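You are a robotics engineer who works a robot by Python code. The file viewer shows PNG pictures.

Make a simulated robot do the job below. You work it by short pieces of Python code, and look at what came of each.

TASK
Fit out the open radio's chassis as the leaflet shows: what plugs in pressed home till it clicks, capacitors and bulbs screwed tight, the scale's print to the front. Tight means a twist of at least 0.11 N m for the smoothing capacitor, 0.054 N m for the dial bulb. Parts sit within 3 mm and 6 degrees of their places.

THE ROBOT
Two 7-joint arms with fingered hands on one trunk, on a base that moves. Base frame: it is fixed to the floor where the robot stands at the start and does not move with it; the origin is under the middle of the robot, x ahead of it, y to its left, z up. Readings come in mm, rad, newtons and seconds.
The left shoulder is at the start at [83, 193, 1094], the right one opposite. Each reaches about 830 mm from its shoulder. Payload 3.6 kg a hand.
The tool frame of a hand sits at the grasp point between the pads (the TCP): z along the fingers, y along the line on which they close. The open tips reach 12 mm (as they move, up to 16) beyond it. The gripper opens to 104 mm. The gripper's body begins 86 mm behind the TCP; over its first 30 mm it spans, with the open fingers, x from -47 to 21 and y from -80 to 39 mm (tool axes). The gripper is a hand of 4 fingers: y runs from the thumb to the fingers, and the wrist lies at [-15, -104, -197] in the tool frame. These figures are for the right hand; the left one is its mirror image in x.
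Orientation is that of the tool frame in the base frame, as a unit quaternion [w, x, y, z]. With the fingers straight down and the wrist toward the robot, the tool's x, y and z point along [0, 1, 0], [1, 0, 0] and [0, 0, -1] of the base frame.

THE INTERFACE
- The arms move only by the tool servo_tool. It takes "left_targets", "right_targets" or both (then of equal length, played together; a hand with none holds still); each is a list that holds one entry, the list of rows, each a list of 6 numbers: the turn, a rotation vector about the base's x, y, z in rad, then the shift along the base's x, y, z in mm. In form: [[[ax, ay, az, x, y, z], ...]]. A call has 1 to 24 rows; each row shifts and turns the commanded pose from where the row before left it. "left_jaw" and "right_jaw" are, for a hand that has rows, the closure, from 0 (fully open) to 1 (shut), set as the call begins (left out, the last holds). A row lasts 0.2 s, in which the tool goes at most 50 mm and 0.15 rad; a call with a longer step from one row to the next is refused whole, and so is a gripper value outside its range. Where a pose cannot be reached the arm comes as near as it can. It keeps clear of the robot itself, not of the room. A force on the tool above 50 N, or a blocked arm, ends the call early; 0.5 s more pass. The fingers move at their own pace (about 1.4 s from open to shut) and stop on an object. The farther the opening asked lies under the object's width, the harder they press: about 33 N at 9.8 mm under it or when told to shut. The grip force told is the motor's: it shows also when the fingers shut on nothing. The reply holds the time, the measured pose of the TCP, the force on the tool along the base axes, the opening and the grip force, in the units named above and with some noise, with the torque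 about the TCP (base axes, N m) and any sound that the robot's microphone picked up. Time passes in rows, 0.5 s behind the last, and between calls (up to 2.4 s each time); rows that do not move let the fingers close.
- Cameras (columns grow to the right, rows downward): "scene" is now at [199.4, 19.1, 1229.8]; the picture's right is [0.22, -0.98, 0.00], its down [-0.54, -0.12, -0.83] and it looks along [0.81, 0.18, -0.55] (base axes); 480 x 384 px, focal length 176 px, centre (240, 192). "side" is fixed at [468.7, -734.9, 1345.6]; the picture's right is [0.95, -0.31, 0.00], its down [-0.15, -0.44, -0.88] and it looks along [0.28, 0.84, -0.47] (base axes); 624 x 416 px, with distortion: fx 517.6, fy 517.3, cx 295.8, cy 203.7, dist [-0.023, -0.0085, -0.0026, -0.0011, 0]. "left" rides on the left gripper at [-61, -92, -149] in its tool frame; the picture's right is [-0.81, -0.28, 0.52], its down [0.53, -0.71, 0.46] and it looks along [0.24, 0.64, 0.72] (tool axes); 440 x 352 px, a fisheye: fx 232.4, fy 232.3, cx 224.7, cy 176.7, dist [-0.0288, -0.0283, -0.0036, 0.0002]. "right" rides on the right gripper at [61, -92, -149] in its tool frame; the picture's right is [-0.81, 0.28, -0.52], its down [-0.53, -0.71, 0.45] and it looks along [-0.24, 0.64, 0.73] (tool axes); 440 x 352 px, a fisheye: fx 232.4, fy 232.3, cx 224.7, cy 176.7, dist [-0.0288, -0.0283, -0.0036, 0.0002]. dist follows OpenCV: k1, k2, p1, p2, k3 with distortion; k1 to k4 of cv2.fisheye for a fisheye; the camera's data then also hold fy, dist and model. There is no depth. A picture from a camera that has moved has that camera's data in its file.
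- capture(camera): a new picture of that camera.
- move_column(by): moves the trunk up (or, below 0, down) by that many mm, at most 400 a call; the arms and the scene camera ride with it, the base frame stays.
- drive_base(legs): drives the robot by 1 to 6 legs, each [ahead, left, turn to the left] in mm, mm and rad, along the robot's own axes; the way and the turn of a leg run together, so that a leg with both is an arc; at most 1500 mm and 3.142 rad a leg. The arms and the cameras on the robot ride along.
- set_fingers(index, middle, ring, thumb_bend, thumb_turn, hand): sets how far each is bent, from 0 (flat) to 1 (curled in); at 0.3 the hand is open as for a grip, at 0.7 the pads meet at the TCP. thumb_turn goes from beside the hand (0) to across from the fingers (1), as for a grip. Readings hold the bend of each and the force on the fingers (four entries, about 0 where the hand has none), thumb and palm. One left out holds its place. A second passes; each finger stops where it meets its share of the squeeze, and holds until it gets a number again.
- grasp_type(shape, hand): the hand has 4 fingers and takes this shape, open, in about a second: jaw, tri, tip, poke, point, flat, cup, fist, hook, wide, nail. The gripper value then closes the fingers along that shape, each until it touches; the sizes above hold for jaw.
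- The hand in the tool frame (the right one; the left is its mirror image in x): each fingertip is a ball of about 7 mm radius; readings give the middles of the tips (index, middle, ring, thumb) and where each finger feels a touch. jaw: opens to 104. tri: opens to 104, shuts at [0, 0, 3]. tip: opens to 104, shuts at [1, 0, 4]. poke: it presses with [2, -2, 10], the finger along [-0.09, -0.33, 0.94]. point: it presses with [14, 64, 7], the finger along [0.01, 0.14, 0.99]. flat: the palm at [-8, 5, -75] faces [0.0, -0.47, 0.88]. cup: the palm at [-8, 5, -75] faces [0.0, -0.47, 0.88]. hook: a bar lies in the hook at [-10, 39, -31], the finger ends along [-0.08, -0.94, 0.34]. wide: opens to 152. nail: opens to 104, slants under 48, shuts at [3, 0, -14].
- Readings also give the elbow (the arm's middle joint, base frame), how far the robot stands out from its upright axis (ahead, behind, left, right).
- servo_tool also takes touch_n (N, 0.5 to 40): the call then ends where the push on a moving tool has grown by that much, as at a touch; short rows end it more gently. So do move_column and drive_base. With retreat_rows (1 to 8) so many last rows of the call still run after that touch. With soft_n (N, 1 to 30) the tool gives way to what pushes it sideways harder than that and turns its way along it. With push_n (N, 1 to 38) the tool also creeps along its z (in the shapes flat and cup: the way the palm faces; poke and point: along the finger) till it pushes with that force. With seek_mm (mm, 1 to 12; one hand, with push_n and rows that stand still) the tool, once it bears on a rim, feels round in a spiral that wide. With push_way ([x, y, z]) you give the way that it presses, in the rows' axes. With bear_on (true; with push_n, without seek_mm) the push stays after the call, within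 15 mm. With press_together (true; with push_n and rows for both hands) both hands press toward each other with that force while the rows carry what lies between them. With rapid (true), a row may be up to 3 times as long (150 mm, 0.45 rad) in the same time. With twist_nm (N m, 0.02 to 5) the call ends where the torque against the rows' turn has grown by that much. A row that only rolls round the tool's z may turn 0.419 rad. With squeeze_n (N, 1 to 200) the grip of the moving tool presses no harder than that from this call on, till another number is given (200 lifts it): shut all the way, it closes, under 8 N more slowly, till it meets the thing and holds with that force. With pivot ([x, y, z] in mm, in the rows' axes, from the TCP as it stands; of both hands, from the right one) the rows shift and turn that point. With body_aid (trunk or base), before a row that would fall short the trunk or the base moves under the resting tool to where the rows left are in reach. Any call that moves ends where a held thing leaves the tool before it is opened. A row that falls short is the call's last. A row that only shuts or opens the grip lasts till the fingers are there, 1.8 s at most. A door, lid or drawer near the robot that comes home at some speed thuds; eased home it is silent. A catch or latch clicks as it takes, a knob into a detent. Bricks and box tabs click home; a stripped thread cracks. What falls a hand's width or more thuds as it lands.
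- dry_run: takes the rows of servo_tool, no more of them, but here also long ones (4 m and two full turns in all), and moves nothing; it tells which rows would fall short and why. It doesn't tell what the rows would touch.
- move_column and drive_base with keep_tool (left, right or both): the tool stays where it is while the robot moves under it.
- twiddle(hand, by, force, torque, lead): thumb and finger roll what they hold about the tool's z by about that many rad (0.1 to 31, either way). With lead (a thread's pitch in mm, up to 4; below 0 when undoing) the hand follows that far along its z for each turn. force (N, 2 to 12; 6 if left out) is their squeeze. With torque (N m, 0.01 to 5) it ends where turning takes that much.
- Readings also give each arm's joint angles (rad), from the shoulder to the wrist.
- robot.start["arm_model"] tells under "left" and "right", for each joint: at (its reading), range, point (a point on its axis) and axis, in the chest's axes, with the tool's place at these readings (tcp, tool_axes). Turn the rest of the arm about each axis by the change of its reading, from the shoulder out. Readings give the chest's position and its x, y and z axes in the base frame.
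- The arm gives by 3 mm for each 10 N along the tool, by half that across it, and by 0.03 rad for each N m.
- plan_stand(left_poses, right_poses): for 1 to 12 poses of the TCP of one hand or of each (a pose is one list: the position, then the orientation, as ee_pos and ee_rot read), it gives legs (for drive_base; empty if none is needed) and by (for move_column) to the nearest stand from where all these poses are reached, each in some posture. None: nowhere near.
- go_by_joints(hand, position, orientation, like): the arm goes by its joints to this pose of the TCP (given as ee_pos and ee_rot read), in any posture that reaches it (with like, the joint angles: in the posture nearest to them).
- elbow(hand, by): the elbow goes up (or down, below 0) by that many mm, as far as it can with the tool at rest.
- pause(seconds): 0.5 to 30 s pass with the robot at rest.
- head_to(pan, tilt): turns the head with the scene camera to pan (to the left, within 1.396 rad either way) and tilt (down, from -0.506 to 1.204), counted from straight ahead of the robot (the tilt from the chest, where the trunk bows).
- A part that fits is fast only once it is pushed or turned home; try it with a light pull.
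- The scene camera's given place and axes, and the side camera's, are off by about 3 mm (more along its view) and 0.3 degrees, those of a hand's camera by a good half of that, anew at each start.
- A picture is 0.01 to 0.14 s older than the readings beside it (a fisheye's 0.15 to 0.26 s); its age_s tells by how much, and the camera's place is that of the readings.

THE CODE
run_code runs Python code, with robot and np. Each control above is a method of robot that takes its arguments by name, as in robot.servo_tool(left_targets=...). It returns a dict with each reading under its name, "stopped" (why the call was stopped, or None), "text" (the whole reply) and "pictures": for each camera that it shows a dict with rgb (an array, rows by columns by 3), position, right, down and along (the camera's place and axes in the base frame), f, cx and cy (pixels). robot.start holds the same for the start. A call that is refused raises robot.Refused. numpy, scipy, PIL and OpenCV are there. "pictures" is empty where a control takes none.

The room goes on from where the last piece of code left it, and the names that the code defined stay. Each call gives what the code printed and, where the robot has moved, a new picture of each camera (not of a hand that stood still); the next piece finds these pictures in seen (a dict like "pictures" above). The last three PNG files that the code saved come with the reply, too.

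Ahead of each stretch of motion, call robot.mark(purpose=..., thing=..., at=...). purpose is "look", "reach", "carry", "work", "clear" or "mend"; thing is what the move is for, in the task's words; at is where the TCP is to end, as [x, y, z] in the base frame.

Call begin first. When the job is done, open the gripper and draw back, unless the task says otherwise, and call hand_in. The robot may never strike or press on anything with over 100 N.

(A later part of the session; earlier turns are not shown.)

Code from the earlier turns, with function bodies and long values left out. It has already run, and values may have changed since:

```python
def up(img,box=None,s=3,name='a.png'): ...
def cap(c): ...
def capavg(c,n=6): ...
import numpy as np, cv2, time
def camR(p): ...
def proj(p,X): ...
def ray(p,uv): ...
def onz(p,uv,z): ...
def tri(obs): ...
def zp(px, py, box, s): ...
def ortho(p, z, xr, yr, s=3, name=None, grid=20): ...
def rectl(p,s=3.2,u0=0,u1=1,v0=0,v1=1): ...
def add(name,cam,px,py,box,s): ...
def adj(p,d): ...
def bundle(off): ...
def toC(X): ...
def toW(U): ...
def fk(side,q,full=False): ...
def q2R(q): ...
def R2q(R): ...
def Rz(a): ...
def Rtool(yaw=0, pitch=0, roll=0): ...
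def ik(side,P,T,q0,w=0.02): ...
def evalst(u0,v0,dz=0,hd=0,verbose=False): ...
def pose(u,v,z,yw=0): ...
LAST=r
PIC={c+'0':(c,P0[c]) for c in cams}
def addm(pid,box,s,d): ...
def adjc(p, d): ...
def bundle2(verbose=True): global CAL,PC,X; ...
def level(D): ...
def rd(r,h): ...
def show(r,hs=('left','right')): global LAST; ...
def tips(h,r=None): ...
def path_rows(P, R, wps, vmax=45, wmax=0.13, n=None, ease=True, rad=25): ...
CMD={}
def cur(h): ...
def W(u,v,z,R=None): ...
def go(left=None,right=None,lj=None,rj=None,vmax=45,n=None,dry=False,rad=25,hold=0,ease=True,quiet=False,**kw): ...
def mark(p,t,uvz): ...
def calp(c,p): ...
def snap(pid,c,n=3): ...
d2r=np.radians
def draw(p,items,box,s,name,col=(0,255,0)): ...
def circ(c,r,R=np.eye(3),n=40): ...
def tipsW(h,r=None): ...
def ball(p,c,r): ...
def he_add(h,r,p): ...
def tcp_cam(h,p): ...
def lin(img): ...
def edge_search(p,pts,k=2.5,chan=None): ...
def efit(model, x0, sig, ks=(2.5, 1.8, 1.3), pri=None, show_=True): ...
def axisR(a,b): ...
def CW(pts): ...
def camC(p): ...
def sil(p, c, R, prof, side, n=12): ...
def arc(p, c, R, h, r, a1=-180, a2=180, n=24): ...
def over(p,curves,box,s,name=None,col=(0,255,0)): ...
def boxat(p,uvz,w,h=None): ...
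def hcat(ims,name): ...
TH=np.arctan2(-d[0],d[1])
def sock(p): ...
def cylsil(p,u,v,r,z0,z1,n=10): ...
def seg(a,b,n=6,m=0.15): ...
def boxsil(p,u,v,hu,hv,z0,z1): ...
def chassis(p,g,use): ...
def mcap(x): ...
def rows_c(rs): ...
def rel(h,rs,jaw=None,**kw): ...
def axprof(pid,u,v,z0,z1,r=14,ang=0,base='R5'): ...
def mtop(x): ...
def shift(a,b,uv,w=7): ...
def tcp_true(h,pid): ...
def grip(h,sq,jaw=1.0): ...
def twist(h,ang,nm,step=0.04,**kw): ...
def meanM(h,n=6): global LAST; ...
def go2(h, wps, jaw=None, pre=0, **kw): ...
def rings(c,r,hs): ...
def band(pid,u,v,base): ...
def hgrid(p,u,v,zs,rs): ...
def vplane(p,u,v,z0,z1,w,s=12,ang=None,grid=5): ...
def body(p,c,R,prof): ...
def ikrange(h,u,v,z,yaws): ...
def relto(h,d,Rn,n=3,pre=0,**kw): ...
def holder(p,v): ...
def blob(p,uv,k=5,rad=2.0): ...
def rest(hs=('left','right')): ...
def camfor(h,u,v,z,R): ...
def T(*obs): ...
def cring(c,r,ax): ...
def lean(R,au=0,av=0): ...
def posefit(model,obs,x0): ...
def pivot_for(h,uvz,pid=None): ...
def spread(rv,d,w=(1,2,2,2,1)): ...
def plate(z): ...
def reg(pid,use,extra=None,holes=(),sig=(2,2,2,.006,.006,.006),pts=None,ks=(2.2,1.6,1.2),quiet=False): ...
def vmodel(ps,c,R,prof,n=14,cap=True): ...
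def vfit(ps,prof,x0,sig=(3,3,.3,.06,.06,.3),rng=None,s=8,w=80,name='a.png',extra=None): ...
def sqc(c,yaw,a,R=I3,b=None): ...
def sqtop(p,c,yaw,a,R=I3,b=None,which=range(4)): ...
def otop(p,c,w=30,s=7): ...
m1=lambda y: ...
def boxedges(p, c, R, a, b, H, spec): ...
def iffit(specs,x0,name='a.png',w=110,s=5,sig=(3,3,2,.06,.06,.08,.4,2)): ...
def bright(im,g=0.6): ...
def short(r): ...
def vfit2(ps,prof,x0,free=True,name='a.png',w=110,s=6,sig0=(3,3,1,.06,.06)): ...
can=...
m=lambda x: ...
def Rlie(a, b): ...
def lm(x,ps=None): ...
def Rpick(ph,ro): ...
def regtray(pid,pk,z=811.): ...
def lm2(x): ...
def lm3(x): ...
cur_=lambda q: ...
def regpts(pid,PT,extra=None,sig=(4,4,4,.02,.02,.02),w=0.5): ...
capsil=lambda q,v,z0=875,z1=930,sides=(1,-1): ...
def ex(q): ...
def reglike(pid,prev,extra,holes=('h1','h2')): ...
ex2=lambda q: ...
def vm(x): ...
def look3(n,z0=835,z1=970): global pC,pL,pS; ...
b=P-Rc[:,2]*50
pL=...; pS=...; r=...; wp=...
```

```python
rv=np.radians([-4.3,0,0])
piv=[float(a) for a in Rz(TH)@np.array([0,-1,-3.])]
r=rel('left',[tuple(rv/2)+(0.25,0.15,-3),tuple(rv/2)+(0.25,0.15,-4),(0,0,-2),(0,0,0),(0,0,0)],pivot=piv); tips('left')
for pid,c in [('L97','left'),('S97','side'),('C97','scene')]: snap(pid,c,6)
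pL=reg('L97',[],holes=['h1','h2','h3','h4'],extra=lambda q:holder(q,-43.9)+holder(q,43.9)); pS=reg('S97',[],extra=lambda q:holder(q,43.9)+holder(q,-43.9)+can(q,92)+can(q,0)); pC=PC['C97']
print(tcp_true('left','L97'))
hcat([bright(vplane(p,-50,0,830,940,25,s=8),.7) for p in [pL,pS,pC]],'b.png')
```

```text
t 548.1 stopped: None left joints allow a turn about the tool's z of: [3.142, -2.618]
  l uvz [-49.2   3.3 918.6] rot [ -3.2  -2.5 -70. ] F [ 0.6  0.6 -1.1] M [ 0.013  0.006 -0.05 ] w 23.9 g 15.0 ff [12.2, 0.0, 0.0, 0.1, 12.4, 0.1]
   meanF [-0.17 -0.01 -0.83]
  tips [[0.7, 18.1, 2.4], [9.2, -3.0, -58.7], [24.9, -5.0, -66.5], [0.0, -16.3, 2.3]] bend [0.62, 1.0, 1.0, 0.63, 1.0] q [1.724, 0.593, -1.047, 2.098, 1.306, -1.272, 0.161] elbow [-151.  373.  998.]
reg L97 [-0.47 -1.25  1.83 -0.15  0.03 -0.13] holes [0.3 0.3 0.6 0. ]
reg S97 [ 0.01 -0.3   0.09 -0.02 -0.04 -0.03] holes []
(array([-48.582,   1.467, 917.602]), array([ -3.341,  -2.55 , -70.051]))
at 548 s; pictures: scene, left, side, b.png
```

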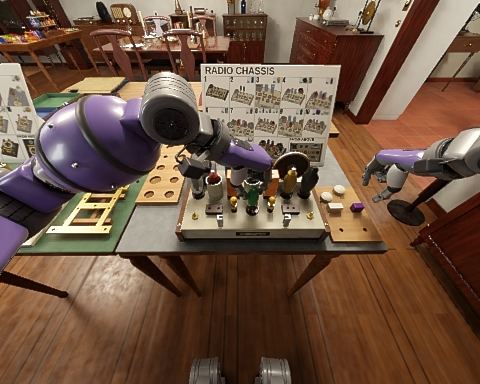

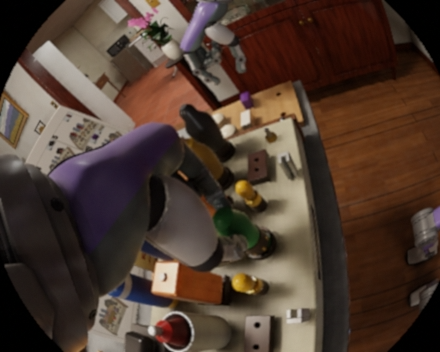

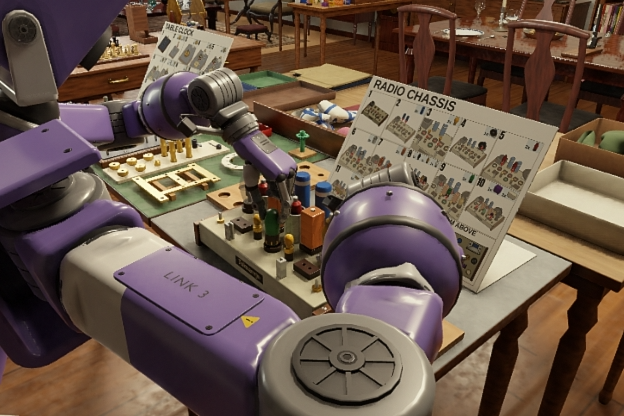

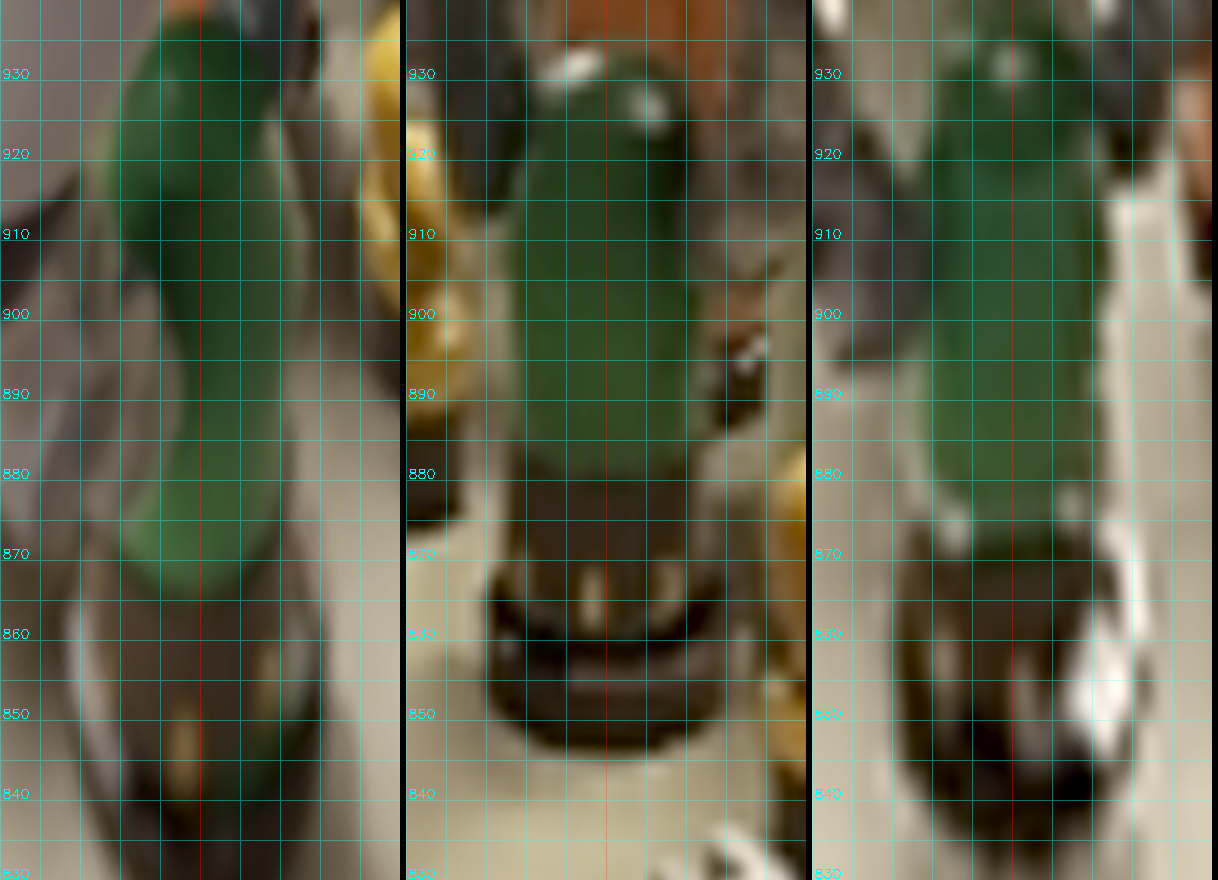

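```python
mark('work','green valve',(-49.2,2.6,909))
r=rel('left',[(0,-0.7,-0.3)]+[(0,0,-1.8)]*10,touch_n=5); tips('left')
```

```text
t 549.7 stopped: stopped in row 5 (left hand): the force on the tool changed by as much as was asked; the commanded pose now lies on the row's line, as far along as the tool got left joints allow a turn about the tool's z of: [3.142, -2.618] | stopped in row 5 (left hand): the force on the tool changed by as much as was asked; the commanded pose now lies on the row's line, as far along as the tool got
  l uvz [-49.2   1.1 915.6] rot [ -3.2  -2.5 -70. ] F [-0.7 -0.6  1.5] M [-0.033  0.024  0.03 ] w 23.3 g 15.0 ff [12.6, 0.0, 0.1, 0.0, 12.7, 0.0]
  tips [[0.7, 18.1, 2.4], [9.2, -3.0, -58.7], [24.5, -3.5, -65.9], [1.1, -16.8, 2.1]] bend [0.61, 1.0, 1.0, 0.63, 1.0] q [1.719, 0.592, -1.051, 2.098, 1.297, -1.271, 0.162] elbow [-150.  373.  998.]
at 550 s; pictures: scene, side
```

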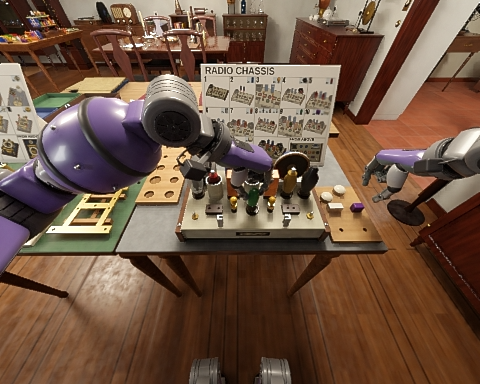

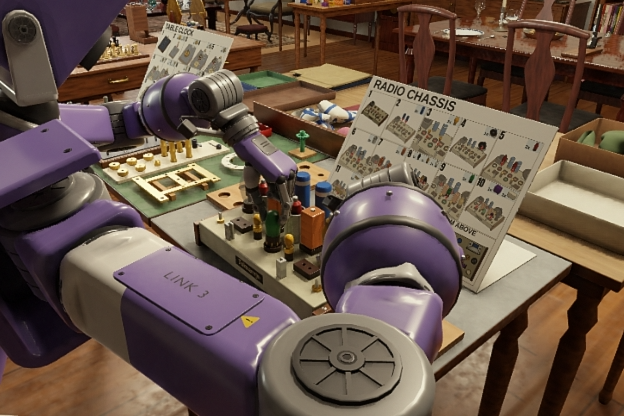

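```python
for pid,c in [('L98','left'),('S98','side'),('C98','scene')]: snap(pid,c,8)
pL=reg('L98',[],holes=['h1','h2','h3','h4'],extra=lambda q:holder(q,-43.9)+holder(q,43.9)); pS=reg('S98',[],extra=lambda q:holder(q,43.9)+holder(q,-43.9)+can(q,92)+can(q,0)); pC=PC['C98']
print(tcp_true('left','L98'))
hcat([bright(vplane(p,-50,0,825,900,22,s=12),.55) for p in [pL,pS,pC]],'b.png')
hcat([bright(cv2.resize(PC[k]['rgb'][b[1]:b[3],b[0]:b[2]],None,fx=s,fy=s,interpolation=cv2.INTER_CUBIC),.5) for k,w,s in [('L97',48,14),('L98',48,14)] for b in [boxat(PC[k],(-50,0,866),w)]],'a.png')
```

```text
Traceback (most recent call last):
  File "code193", line 2, in <module>
    pL=reg('L98',[],holes=['h1','h2','h3','h4'],extra=lambda q:holder(q,-43.9)+holder(q,43.9)); pS=reg('S98',[],extra=lambda q:holder(q,43.9)+holder(q,-43.9)+can(q,92)+can(q,0)); pC=PC['C98']
  File "code87", line 7, in reg
    Xh=toW(HOLES[h]); rad=2.3*p['f']/np.linalg.norm(Xh-p['position']); b=blob(p,proj(p,Xh)[0],3,rad)
                                                                         ~~~~^^^^^^^^^^^^^^^^^^^^^^^
  File "code55", line 11, in blob
    R_=int(np.ceil(rad+1)); w=np.clip(d[y-R_:y+R_+1,x-R_:x+R_+1]-0.3*d[y,x],0,None); yy,xx=np.mgrid[-R_:R_+1,-R_:R_+1]; w=w*(np.hypot(xx,yy)<=R_)
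                                                                                                                          ~^^~~~~~~~~~~~~~~~~~~~~
ValueError: operands could not be broadcast together with shapes (8,9) (9,9)
at 550 s; pictures: none, as the robot has not moved
```

```python
pL=reg('L98',[],holes=['h2','h3','h4'],extra=lambda q:holder(q,-43.9)+holder(q,43.9)); pS=reg('S98',[],extra=lambda q:holder(q,43.9)+holder(q,-43.9)+can(q,92)+can(q,0)); pC=PC['C98']
print(tcp_true('left','L98'))
hcat([bright(vplane(p,-50,0,825,900,22,s=12),.55) for p in [pL,pS,pC]],'b.png')
hcat([bright(cv2.resize(PC[k]['rgb'][b[1]:b[3],b[0]:b[2]],None,fx=s,fy=s,interpolation=cv2.INTER_CUBIC),.5) for k,w,s in [('L97',48,14),('L98',48,14)] for b in [boxat(PC[k],(-50,0,866),w)]],'a.png')
```

```text
reg L98 [-0.37 -0.38  0.37 -0.17  0.01 -0.11] holes [0.5 0.2 0. ]
reg S98 [ 0.22 -0.32  0.08 -0.03 -0.01  0.13] holes []
(array([-48.861,   0.64 , 915.563]), array([ -3.245,  -2.533, -70.078]))
at 550 s; pictures: b.png, a.png
```

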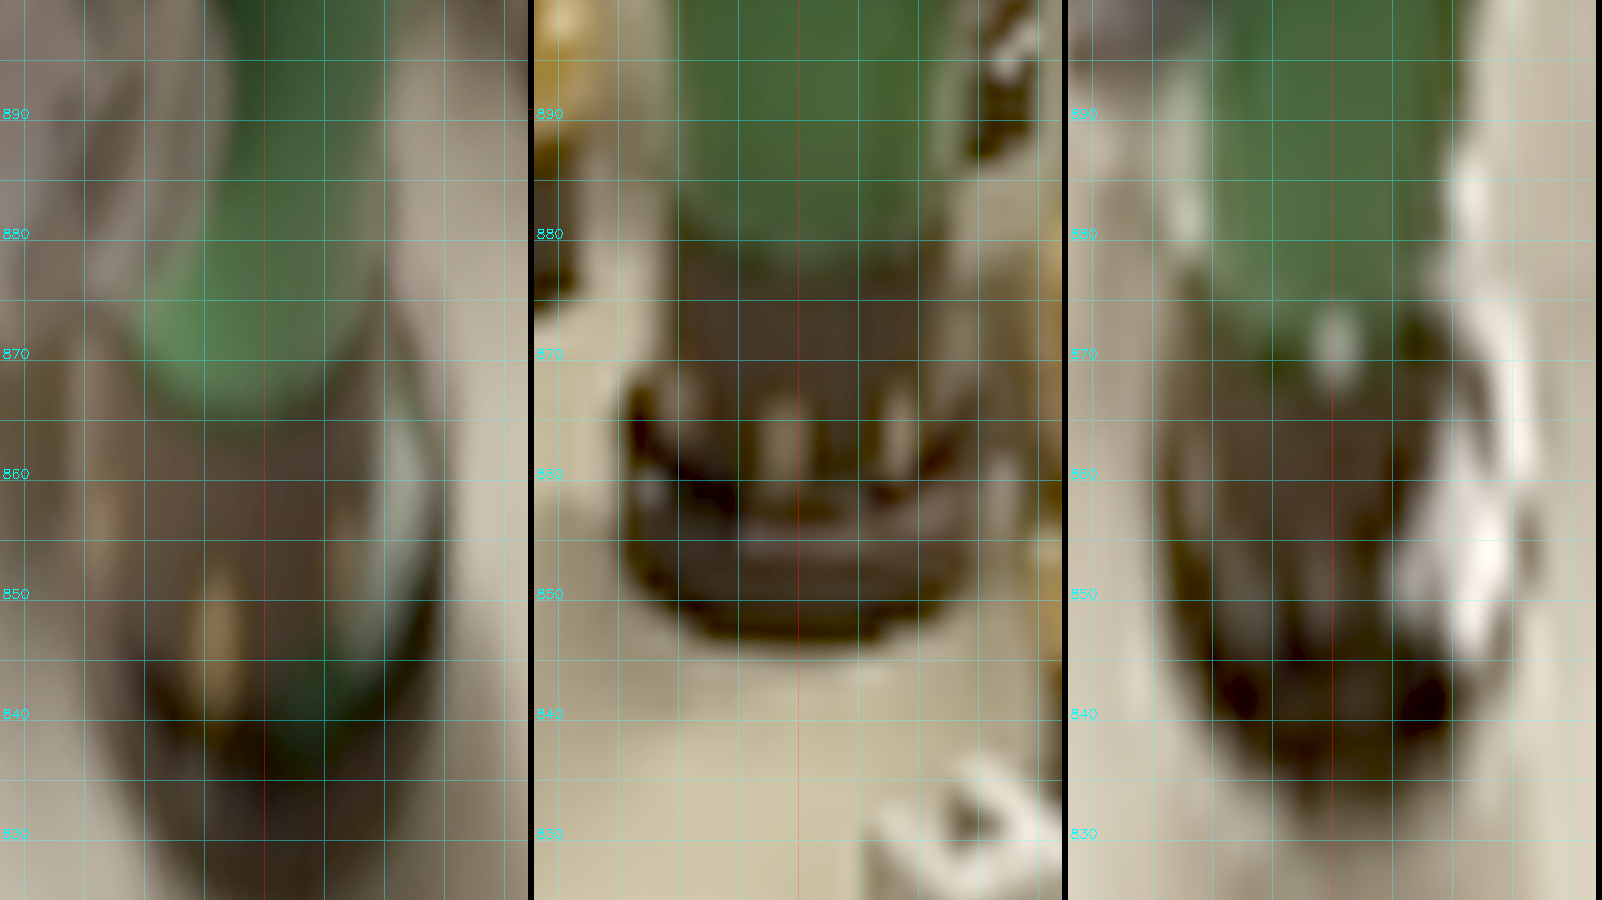

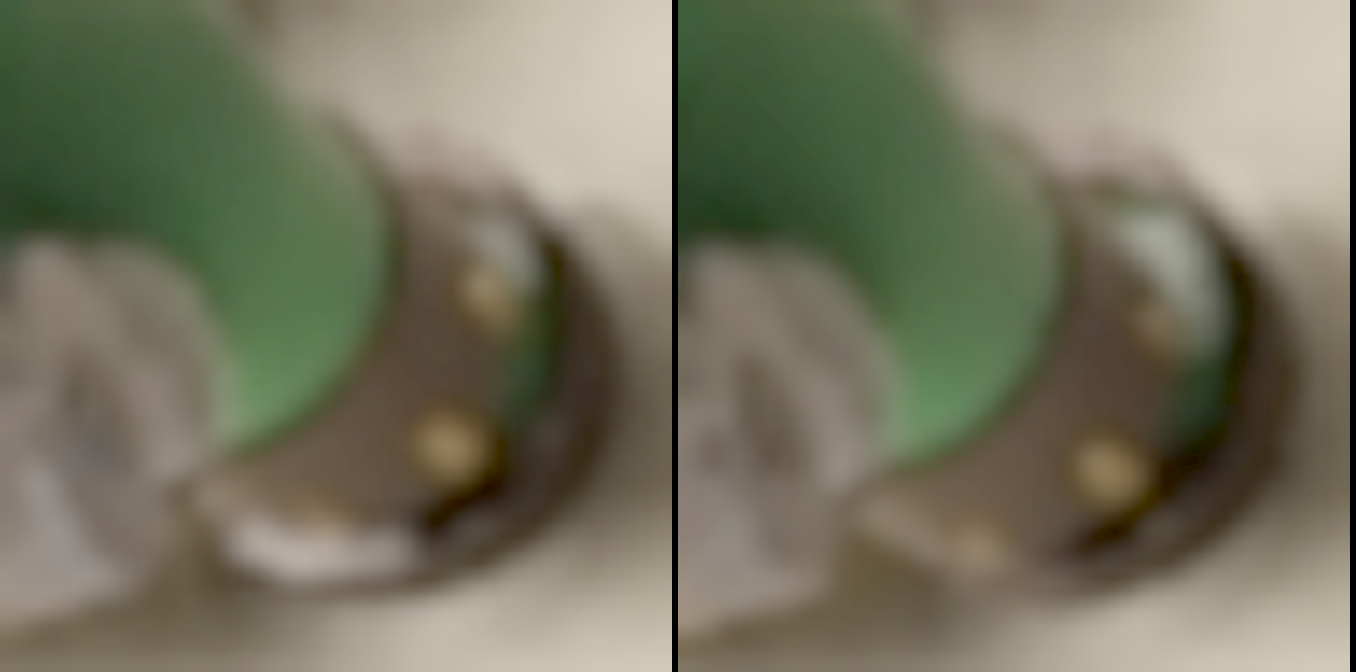

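```python
rv=np.radians([-1.5,1.0,0])
piv=[float(a) for a in Rz(TH)@np.array([1,1.5,-51.])]
r=rel('left',[(0,0,2.0),tuple(rv)+(-2.2,-2.1,0),(0,0,0),(0,0,0),(0,0,0)],pivot=piv); tips('left')
for pid,c in [('L99','left'),('S99','side'),('C99','scene')]: snap(pid,c,8)
pL=reg('L99',[],holes=['h2','h3','h4'],extra=lambda q:holder(q,-43.9)+holder(q,43.9)); pS=reg('S99',[],extra=lambda q:holder(q,43.9)+holder(q,-43.9)+can(q,92)+can(q,0)); pC=PC['C99']
print(tcp_true('left','L99'))
hcat([bright(vplane(p,-50,0,825,900,22,s=12),.55) for p in [pL,pS,pC]],'b.png')
```

```text
t 550.8 stopped: None left joints allow a turn about the tool's z of: [3.142, -2.618]
  l uvz [-50.3   0.9 918. ] rot [ -5.3  -2.6 -70. ] F [-0.6  0.2  0.8] M [0.007 0.019 0.   ] w 23.3 g 15.7 ff [12.2, 0.1, 0.0, 0.0, 12.5, 0.0]
   meanF [-0.55  0.1  -0.19]
  tips [[0.7, 18.1, 2.4], [9.2, -3.0, -58.7], [24.5, -3.5, -65.9], [-0.2, -15.3, 2.5]] bend [0.61, 1.0, 1.0, 0.63, 1.0] q [1.703, 0.602, -1.035, 2.098, 1.319, -1.25, 0.154] elbow [-153.  377.  996.]
reg L99 [ 0.22 -0.08  1.08 -0.12 -0.06 -0.08] holes [0.3 0.5 0.1]
reg S99 [-0.08 -0.33 -0.01 -0.01 -0.05 -0.15] holes []
(array([-50.284,   0.106, 917.063]), array([ -5.368,  -2.665, -70.063]))
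at 551 s; pictures: scene, side, b.png
```

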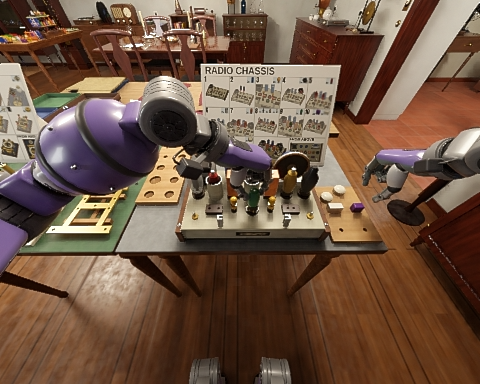

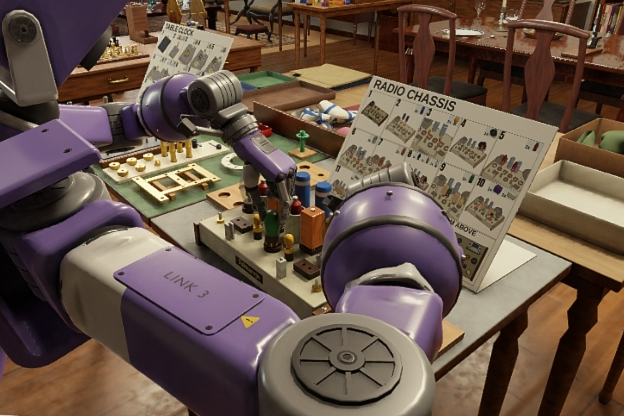

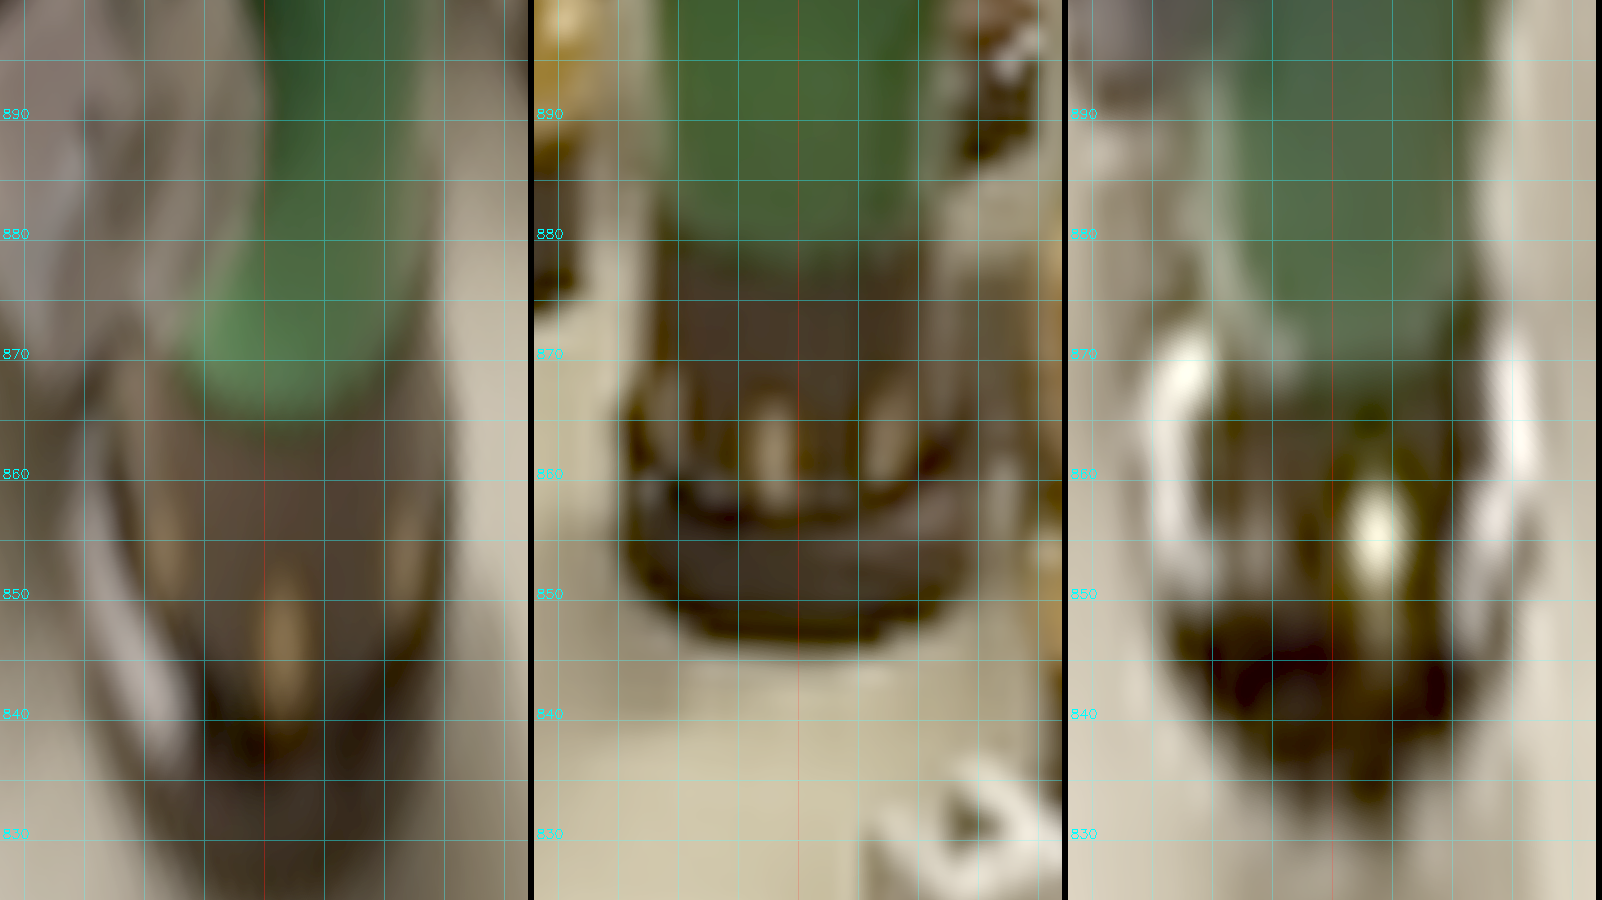

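```python
mark('work','green valve',(-49.5,1.5,909))
r=rel('left',[(0.8,0.6,0)]+[(0,0,-1.8)]*10,touch_n=5)
print(r['text'])
```

```text
t 553.3 stopped: stopped in row 10 (left hand): the force on the tool changed by as much as was asked; the commanded pose now lies on the row's line, as far along as the tool got left joints allow a turn about the tool's z of: [3.142, -2.618] | heard: snap | stopped in row 10 (left hand): the force on the tool changed by as much as was asked; the commanded pose now lies on the row's line, as far along as the tool got
  l uvz [-49.4   1.6 905.8] rot [ -5.3  -2.6 -70. ] F [-0.2  0.7  0.4] M [-0.015 -0.037  0.01 ] w 23.0 g 15.1 ff [12.3, 0.1, 0.0, 0.0, 13.3, 0.1]
clock: 553.3
left_ee_pos: [668.6, 0.1, 905.8]
left_ee_rot: [0.048, 0.934, 0.355, -0.007]
left_ft_force: [-0.4, 0.6, 0.4]
left_moment: [0.0, -0.04, 0.01]
left_width: 23.0
left_grasp_force: 15.1
left_shape: tip
left_bend: [0.62, 1.0, 1.0, 0.63, 1.0]
left_finger forces: [12.3, 0.1, 0.0, 0.0, 13.3, 0.1]
left_fingertips: [[0.7, 18.1, 2.4], [9.2, -3.0, -58.7], [24.5, -3.5, -65.9], [-0.2, -15.3, 2.5]]
left_touch: [[-0.1, 13.8, 3.8], -, -, [0.3, -10.7, 3.1]]
left_joint angles: [1.679, 0.607, -1.044, 2.096, 1.299, -1.232, 0.141]
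left_elbow: [428.1, 312.3, 988.9]
right_ee_pos: [801.3, -254.9, 895.4]
right_ee_rot: [0.001, 0.562, 0.827, -0.001]
right_ft_force: [-0.2, -0.6, 0.8]
right_moment: [0.01, -0.03, 0.0]
right_width: 37.5
right_grasp_force: 0.0
right_shape: tip
right_bend: [0.56, 0.93, 0.95, 0.55, 1.0]
right_finger forces: [0.1, 0.0, 0.0, 0.0, 0.0, 0.0]
right_fingertips: [[1.2, 25.6, 3.9], [-8.2, -4.8, -46.6], [-25.0, -6.4, -54.6], [0.1, -25.7, 3.4]]
right_joint angles: [2.354, 1.499, -1.805, 2.239, -2.049, 1.086, -2.283]
right_elbow: [554.4, -550.7, 1101.4]
left joints allow a turn about the tool's z of: [3.142, -2.618]
trunk travel left (down, up): [-328.0, 208.0]
robot x, y, heading: [250.9, -132.9, 0.368]
stands out: [520.0, 279.0, 423.0, 568.0]
chest position: [311.7, -110.0, 1108.5]
chest axes: [[0.7829, 0.3057, -0.5419], [-0.3638, 0.9315, -0.0001], [0.5048, 0.1972, 0.8404]]
head pan, tilt: [0.0, 0.85]
heard: snap
stopped in row 10 (left hand): the force on the tool changed by as much as was asked; the commanded pose now lies on the row's line, as far along as the tool got
at 553 s; pictures: scene, left, side
```

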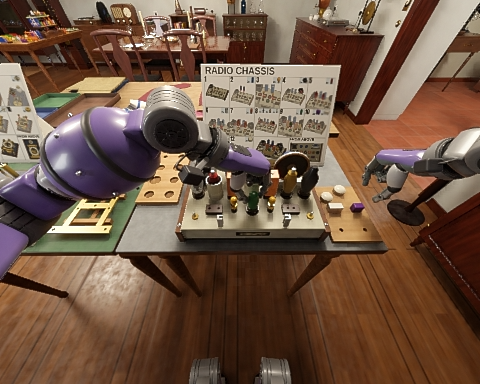

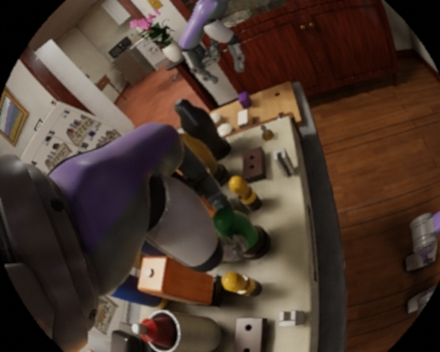

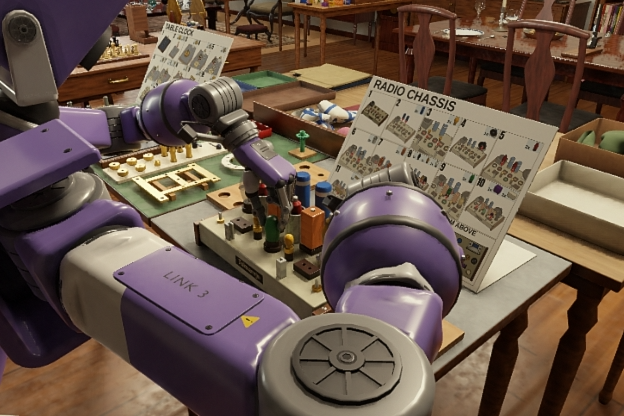

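```python
mark('work','green valve',(-49.4,1.6,908))
r=rel('left',[(0,0,1.1),(0,0,1.1),(0,0,0),(0,0,0),(0,0,0)])
print(r['text'][:600])
import inspect
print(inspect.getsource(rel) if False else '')
```

```text
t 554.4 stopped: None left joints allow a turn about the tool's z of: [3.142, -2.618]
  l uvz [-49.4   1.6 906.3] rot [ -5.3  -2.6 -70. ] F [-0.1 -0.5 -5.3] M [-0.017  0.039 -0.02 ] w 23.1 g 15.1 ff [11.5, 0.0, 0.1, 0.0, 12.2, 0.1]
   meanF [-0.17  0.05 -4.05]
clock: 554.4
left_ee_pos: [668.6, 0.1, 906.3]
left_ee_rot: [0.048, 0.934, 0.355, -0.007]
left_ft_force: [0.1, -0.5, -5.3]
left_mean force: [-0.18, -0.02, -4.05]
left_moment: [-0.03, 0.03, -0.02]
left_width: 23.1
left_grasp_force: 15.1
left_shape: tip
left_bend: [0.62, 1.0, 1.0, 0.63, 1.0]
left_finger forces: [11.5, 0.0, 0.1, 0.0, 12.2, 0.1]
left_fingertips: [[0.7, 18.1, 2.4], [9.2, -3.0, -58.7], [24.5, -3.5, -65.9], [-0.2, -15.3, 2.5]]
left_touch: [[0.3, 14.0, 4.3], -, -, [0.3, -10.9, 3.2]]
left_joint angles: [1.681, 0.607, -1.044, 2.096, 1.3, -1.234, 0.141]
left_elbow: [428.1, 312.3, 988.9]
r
at 554 s; pictures: scene, side
```

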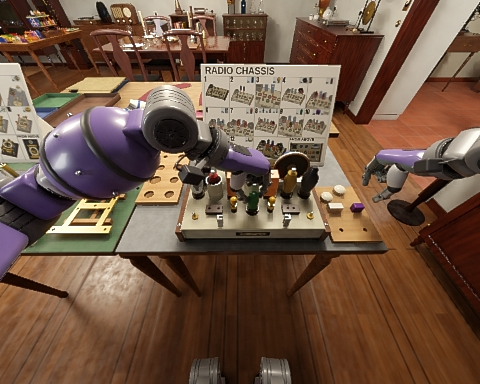

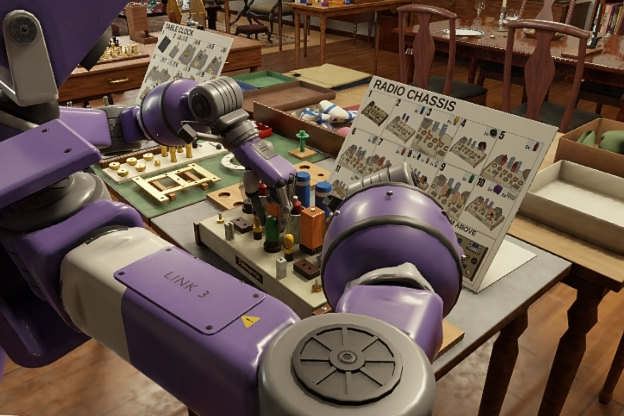

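```python
from PIL import Image
import cv2
def crop(p,uvz,w,s):
    P=PIC[p] if isinstance(p,str) else p
    px=proj(P,toW(np.array(uvz,float))) if False else None
    return px
import types
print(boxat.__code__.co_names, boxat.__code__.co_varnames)
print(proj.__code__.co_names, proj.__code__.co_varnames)
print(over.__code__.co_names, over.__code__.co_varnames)
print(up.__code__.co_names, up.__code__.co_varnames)
print(type(PIC['R79']), PIC['R79'].keys())
print(type(PC), list(PC.keys())[-40:])
```

```text
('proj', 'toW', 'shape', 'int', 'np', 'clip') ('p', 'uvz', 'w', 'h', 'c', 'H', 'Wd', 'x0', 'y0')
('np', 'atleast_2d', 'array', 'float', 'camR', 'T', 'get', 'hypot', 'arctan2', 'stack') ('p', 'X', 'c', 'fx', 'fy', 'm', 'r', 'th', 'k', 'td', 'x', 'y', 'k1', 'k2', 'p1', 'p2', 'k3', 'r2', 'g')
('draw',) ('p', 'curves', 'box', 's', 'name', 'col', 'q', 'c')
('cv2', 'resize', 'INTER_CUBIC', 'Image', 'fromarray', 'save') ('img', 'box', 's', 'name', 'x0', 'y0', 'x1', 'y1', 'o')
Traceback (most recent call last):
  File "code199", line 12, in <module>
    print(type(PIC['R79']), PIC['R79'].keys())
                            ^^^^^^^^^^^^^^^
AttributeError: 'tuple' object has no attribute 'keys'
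at 554 s; pictures: none, as the robot has not moved
```

```python
print([type(x) for x in PIC['R79']], len(PIC['R79']))
print(list(PC.keys()))
def getp(pid):
    return PC[pid] if pid in PC else PIC[pid][0]
def cr(pid,uvz,w,s,g=1.0):
    p=getp(pid)
    b=boxat(p,uvz,w)
    x0,y0,x1,y1=b
    im=cv2.resize(p['rgb'][y0:y1,x0:x1],None,fx=s,fy=s,interpolation=cv2.INTER_CUBIC)
    return bright(im,g) if g!=1.0 else im
ims=[cr(pid,(-10,-255,825),55,5) for pid in ('R72','R79')]
hcat(ims,'a.png')
ims=[cr(pid,(-10,-255,825),55,5) for pid in ('L74','L77')]
hcat(ims,'b.png')
ims=[cr(pid,(-10,-255,825),55,5) for pid in ('S62','S63')]
hcat(ims,'c.png')
```

```text
[<class 'str'>, <class 'dict'>] 2
['side0', 'scene0', 'left0', 'right0', 'scene1', 'left1', 'right1', 'L2', 'R2', 'L3', 'L4', 'R4', 'S4', 'D4', 'L5', 'R5', 'R6', 'L6', 'R7', 'L7', 'R8', 'L8', 'R9', 'L9', 'S9', 'D9', 'L10', 'L11', 'L12', 'R12', 'L13', 'R13', 'R14', 'R15', 'L16', 'R16', 'R17', 'R18', 'R19', 'L19', 'S19', 'D19', 'R20', 'L20', 'R21', 'L21', 'R22', 'L22', 'R23', 'L23', 'R24', 'R25', 'L25', 'R26', 'R27', 'R28', 'R29', 'S29', 'D29', 'R30', 'S30', 'R31', 'S31', 'R32', 'R33', 'R34', 'L34', 'L35', 'L36', 'L37', 'L38', 'R38', 'S38', 'D38', 'L39', 'R39', 'S39', 'L40', 'R40', 'S40', 'R41', 'L41', 'R42', 'L42', 'S42', 'R43', 'R44', 'R45', 'R46', 'L47', 'R47', 'S47', 'R48', 'S50', 'C50', 'R50', 'L50', 'L51', 'R51', 'S51', 'L52', 'S52', 'L53', 'R53', 'S53', 'L54', 'R54', 'S54', 'L55', 'S55', 'L56', 'R56', 'S56', 'L57', 'R57', 'S57', 'L58', 'R58', 'S58', 'L59', 'R59', 'S59', 'R60', 'S60', 'L61', 'R61', 'S61', 'C61', 'R62', 'S62', 'C62', 'R63', 'S63', 'C63', 'R64', 'S64', 'L64', 'L65', 'R65', 'S65', 'L66', 'R66', 'S66', 'C66', 'L67', 'R67', 'S67', 'C67', 'R68', 'S68', 'L68', 'L69', 'R69', 'S69', 'C69', 'L70', 'R70', 'S70',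 'C70', 'R71', 'S71', 'L71', 'R72', 'S72', 'L72', 'L73a', 'L73b', 'L74', 'R74', 'S74', 'C74', 'L75', 'R75', 'C75', 'R76', 'S76', 'L76', 'C76', 'L77', 'R77', 'S77', 'C77', 'L78', 'R78', 'C78', 'R79', 'S79', 'L79', 'L80', 'S80', 'C80', 'L81', 'S81', 'C81', 'L82', 'S82', 'C82', 'L83', 'S83', 'C83', 'L84', 'S84', 'L85', 'S85', 'L86', 'L87', 'S87', 'C87', 'R87', 'S88', 'C88', 'R88', 'L89', 'S89', 'C89', 'L90', 'S90', 'C90', 'L91', 'S91', 'C91', 'L92', 'S92', 'C92', 'L93', 'S93', 'C93', 'L94', 'S94', 'C94', 'L95', 'S95', 'C95', 'L96', 'R96', 'S96', 'C96', 'L97', 'S97', 'C97', 'L98', 'S98', 'C98', 'L99', 'S99', 'C99']
at 554 s; pictures: a.png, b.png, c.png
```

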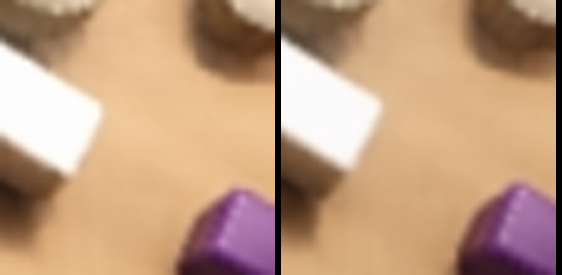

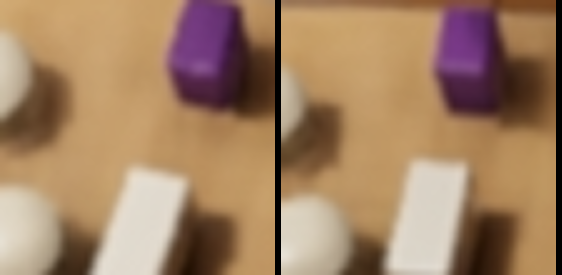

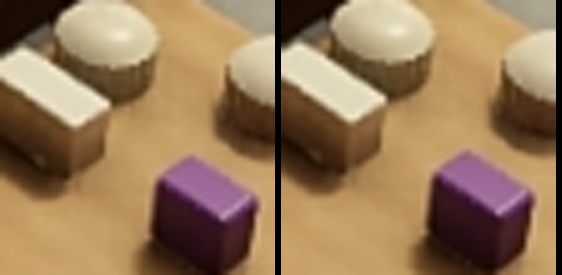

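```python
ims=[cr(pid,(-10,-255,825),130,5) for pid in ('R79','L77')]
hcat(ims,'a.png')
ims=[cr(pid,(-10,-255,825),110,6) for pid in ('S62','S63')]
hcat(ims,'b.png')
up(PC['R61']['rgb'],None,3,'c.png')
```

```text
at 554 s; pictures: a.png, b.png, c.png
```

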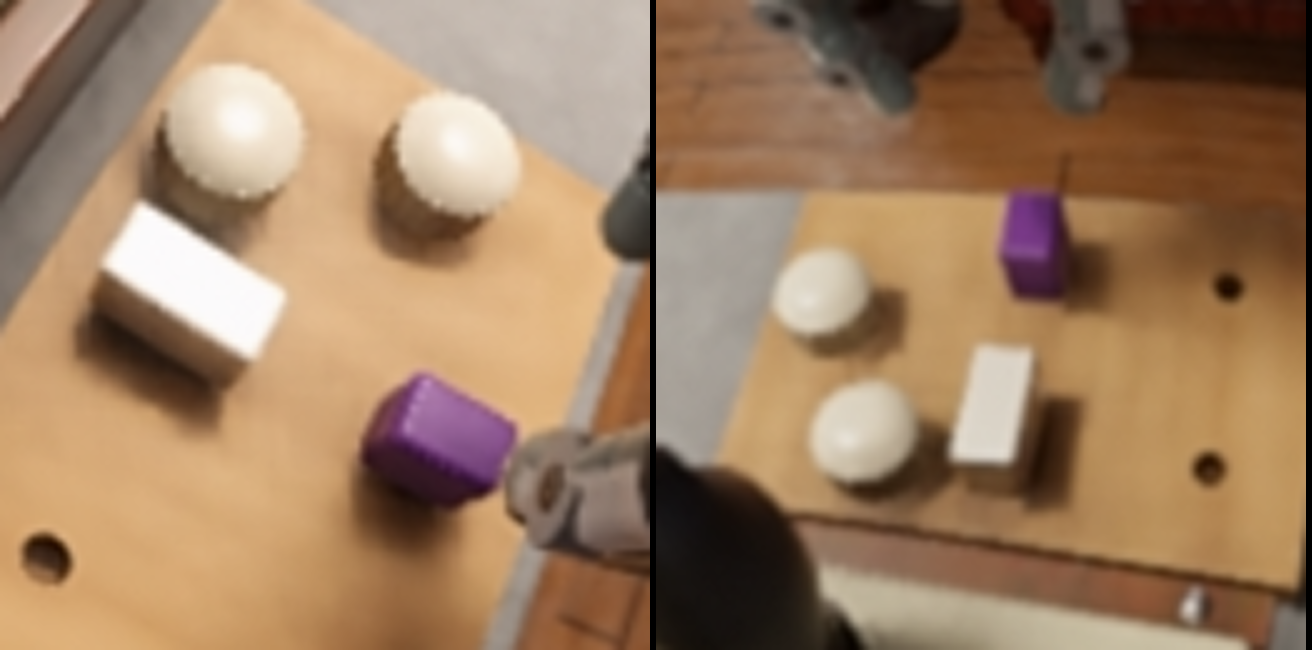

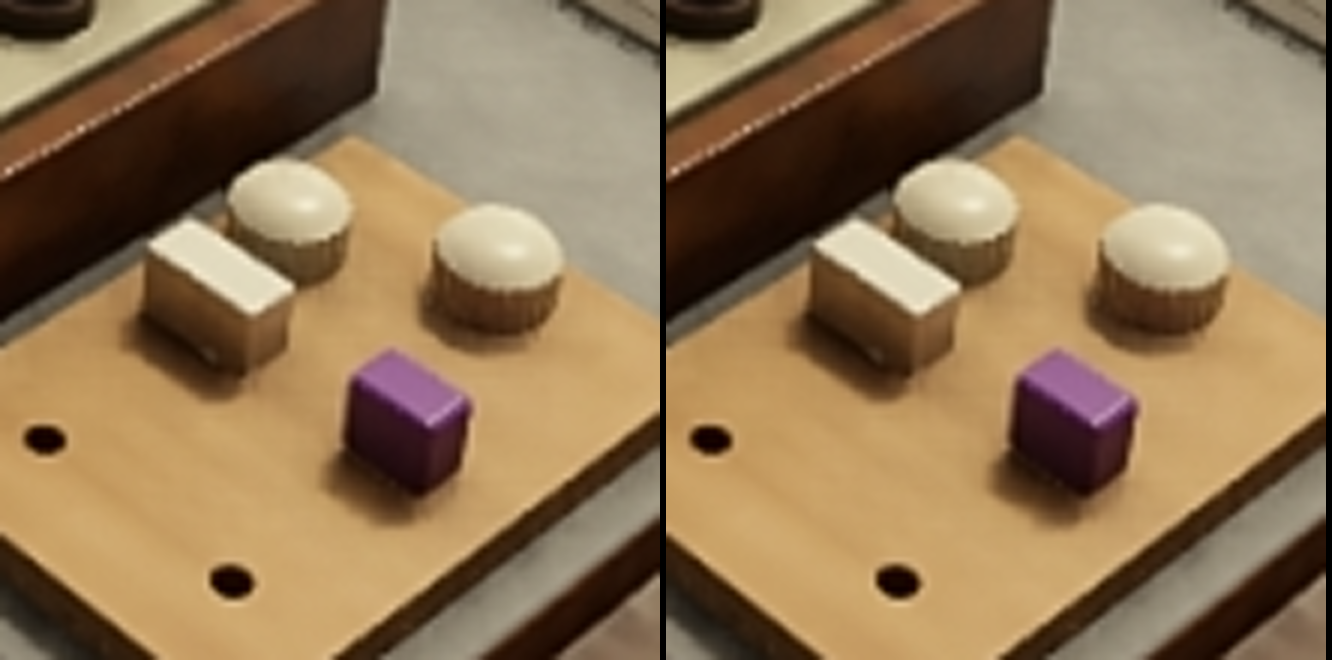

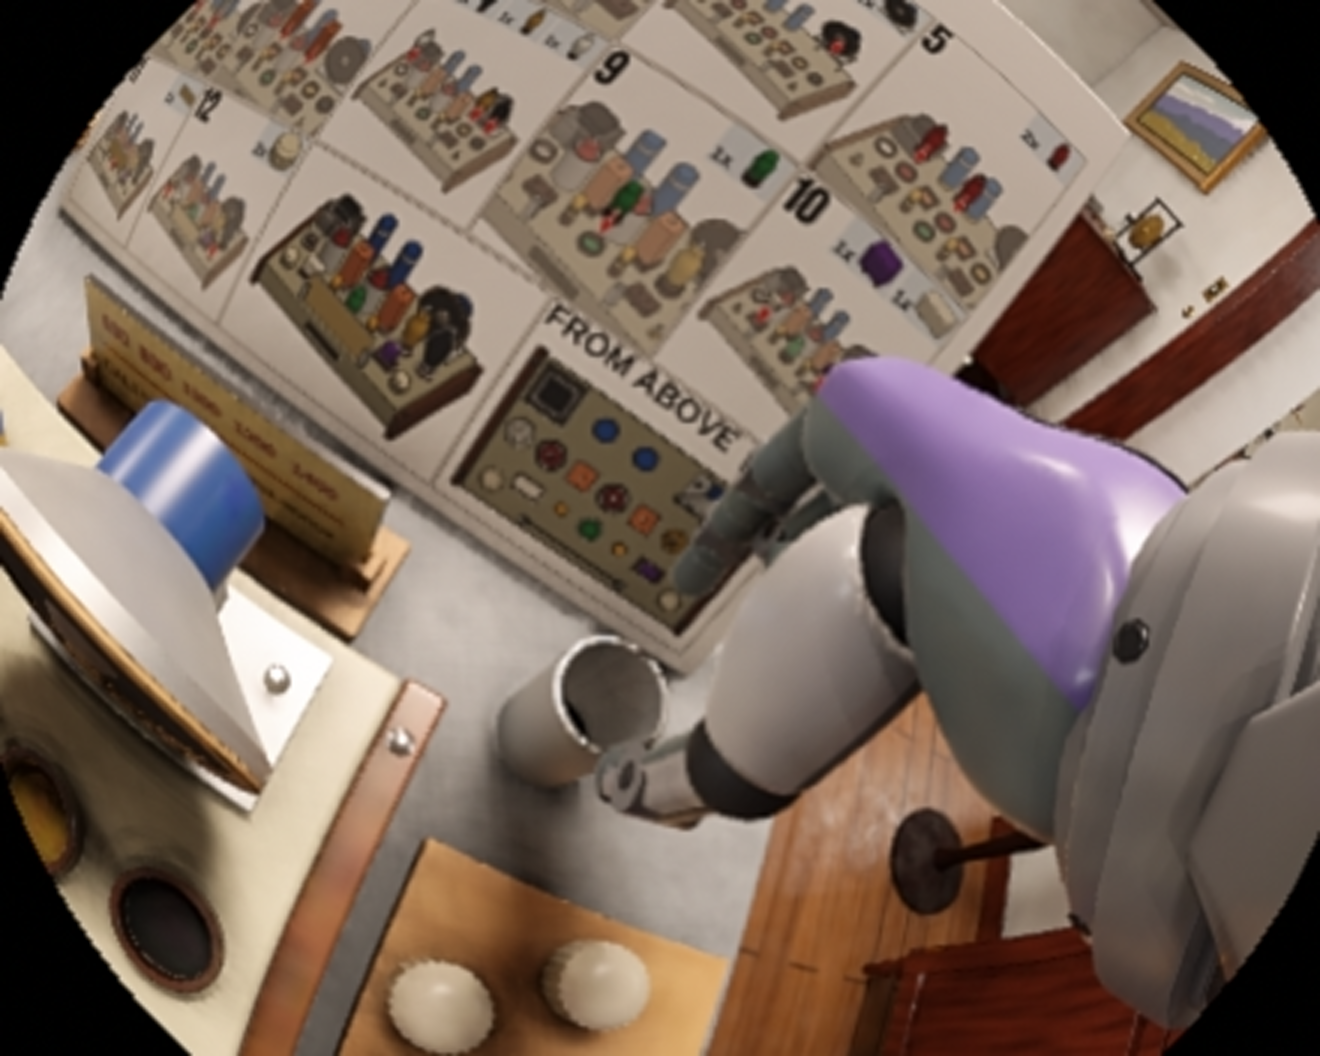

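```python
from scipy.optimize import least_squares
def px_from(pid,uvz,w,s,pts,xoff=0):
    x0,y0,x1,y1=boxat(PC[pid],uvz,w)
    return [np.array([(x-xoff+0.5)/s-0.5+x0,(y+0.5)/s-0.5+y0]) for x,y in pts]
c0=(-10,-255,825)
# corners: (su,sv,top?)  su=+1 back, sv=+1 left
obsW={'R79':(px_from('R79',c0,130,5,[(143,204),(286,294),(250,362),(101,270),(228,388),(93,299)]),[(1,1,1),(1,-1,1),(-1,-1,1),(-1,1,1),(-1,-1,0),(-1,1,0)]),
      'L77':(px_from('L77',c0,130,5,[(979,346),(1034,348),(1015,462),(951,459),(966,490),(1021,492)],656),[(1,-1,1),(-1,-1,1),(-1,1,1),(1,1,1),(1,1,0),(-1,1,0)]),
      'S62':(px_from('S62',c0,110,6,[(190,220),(295,286),(250,316),(146,250),(143,307),(245,376),(288,345)]),[(1,1,1),(1,-1,1),(-1,-1,1),(-1,1,1),(-1,1,0),(-1,-1,0),(1,-1,0)])}
obsP={'R79':(px_from('R79',c0,130,5,[(424,370),(519,428),(489,484),(393,426),(443,508),(360,455)]),[(1,1,1),(1,-1,1),(-1,-1,1),(-1,1,1),(-1,-1,0),(-1,1,0)]),
      'L77':(px_from('L77',c0,130,5,[(1011,191),(1060,192),(1050,252),(1000,250),(1013,297),(1063,298)],656),[(1,-1,1),(-1,-1,1),(-1,1,1),(1,1,1),(1,1,0),(-1,1,0)]),
      'S62':(px_from('S62',c0,110,6,[(395,347),(473,400),(432,428),(349,377),(344,443),(424,497),(464,463)]),[(1,1,1),(1,-1,1),(-1,-1,1),(-1,1,1),(-1,1,0),(-1,-1,0),(1,-1,0)])}
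def corner(q,s):
    u,v,yaw,Wd,L,zt,zb=q
    c,sn=np.cos(yaw),np.sin(yaw)
    a,b=s[0]*Wd/2,s[1]*L/2
    return np.array([u+c*a-sn*b,v+sn*a+c*b,zt if s[2] else zb])
def fitbox(obs,q0,free_off=True):
    pids=list(obs)
    def res(x):
        q=x[:7];o=[]
        for i,pid in enumerate(pids):
            off=x[7+2*i:9+2*i]
            for px,s in zip(*obs[pid]):
                o+=list(proj(PC[pid],toW(corner(q,s))).ravel()+off-px)
            o+=list(off*0.4)
        return np.array(o)
    r=least_squares(res,np.r_[q0,np.zeros(2*len(pids))])
    print(np.round(r.x[:7],2),'yaw',np.degrees(r.x[2]).round(1),'off',np.round(r.x[7:],2),'rms',np.sqrt(np.mean(r.fun**2)).round(2))
    return r.x[:7]
qW=fitbox(obsW,[-21,-226,0,14,34,834,815]); qP=fitbox(obsP,[-21,-285,0,14,24,835,815])
up(PC['R79']['rgb'],None,3,'a.png')
```

```text
[ -20.35 -225.75    0.01   16.79   34.23  832.74  814.09] yaw 0.7 off [ 0.19 -0.08  0.12 -0.57  0.01  0.2 ] rms 0.29
[ -19.45 -286.18   -0.02   15.34   23.23  835.25  813.52] yaw -1.2 off [-0.37 -0.12  0.76 -0.56 -0.17  0.21] rms 0.42
at 554 s; pictures: a.png
```

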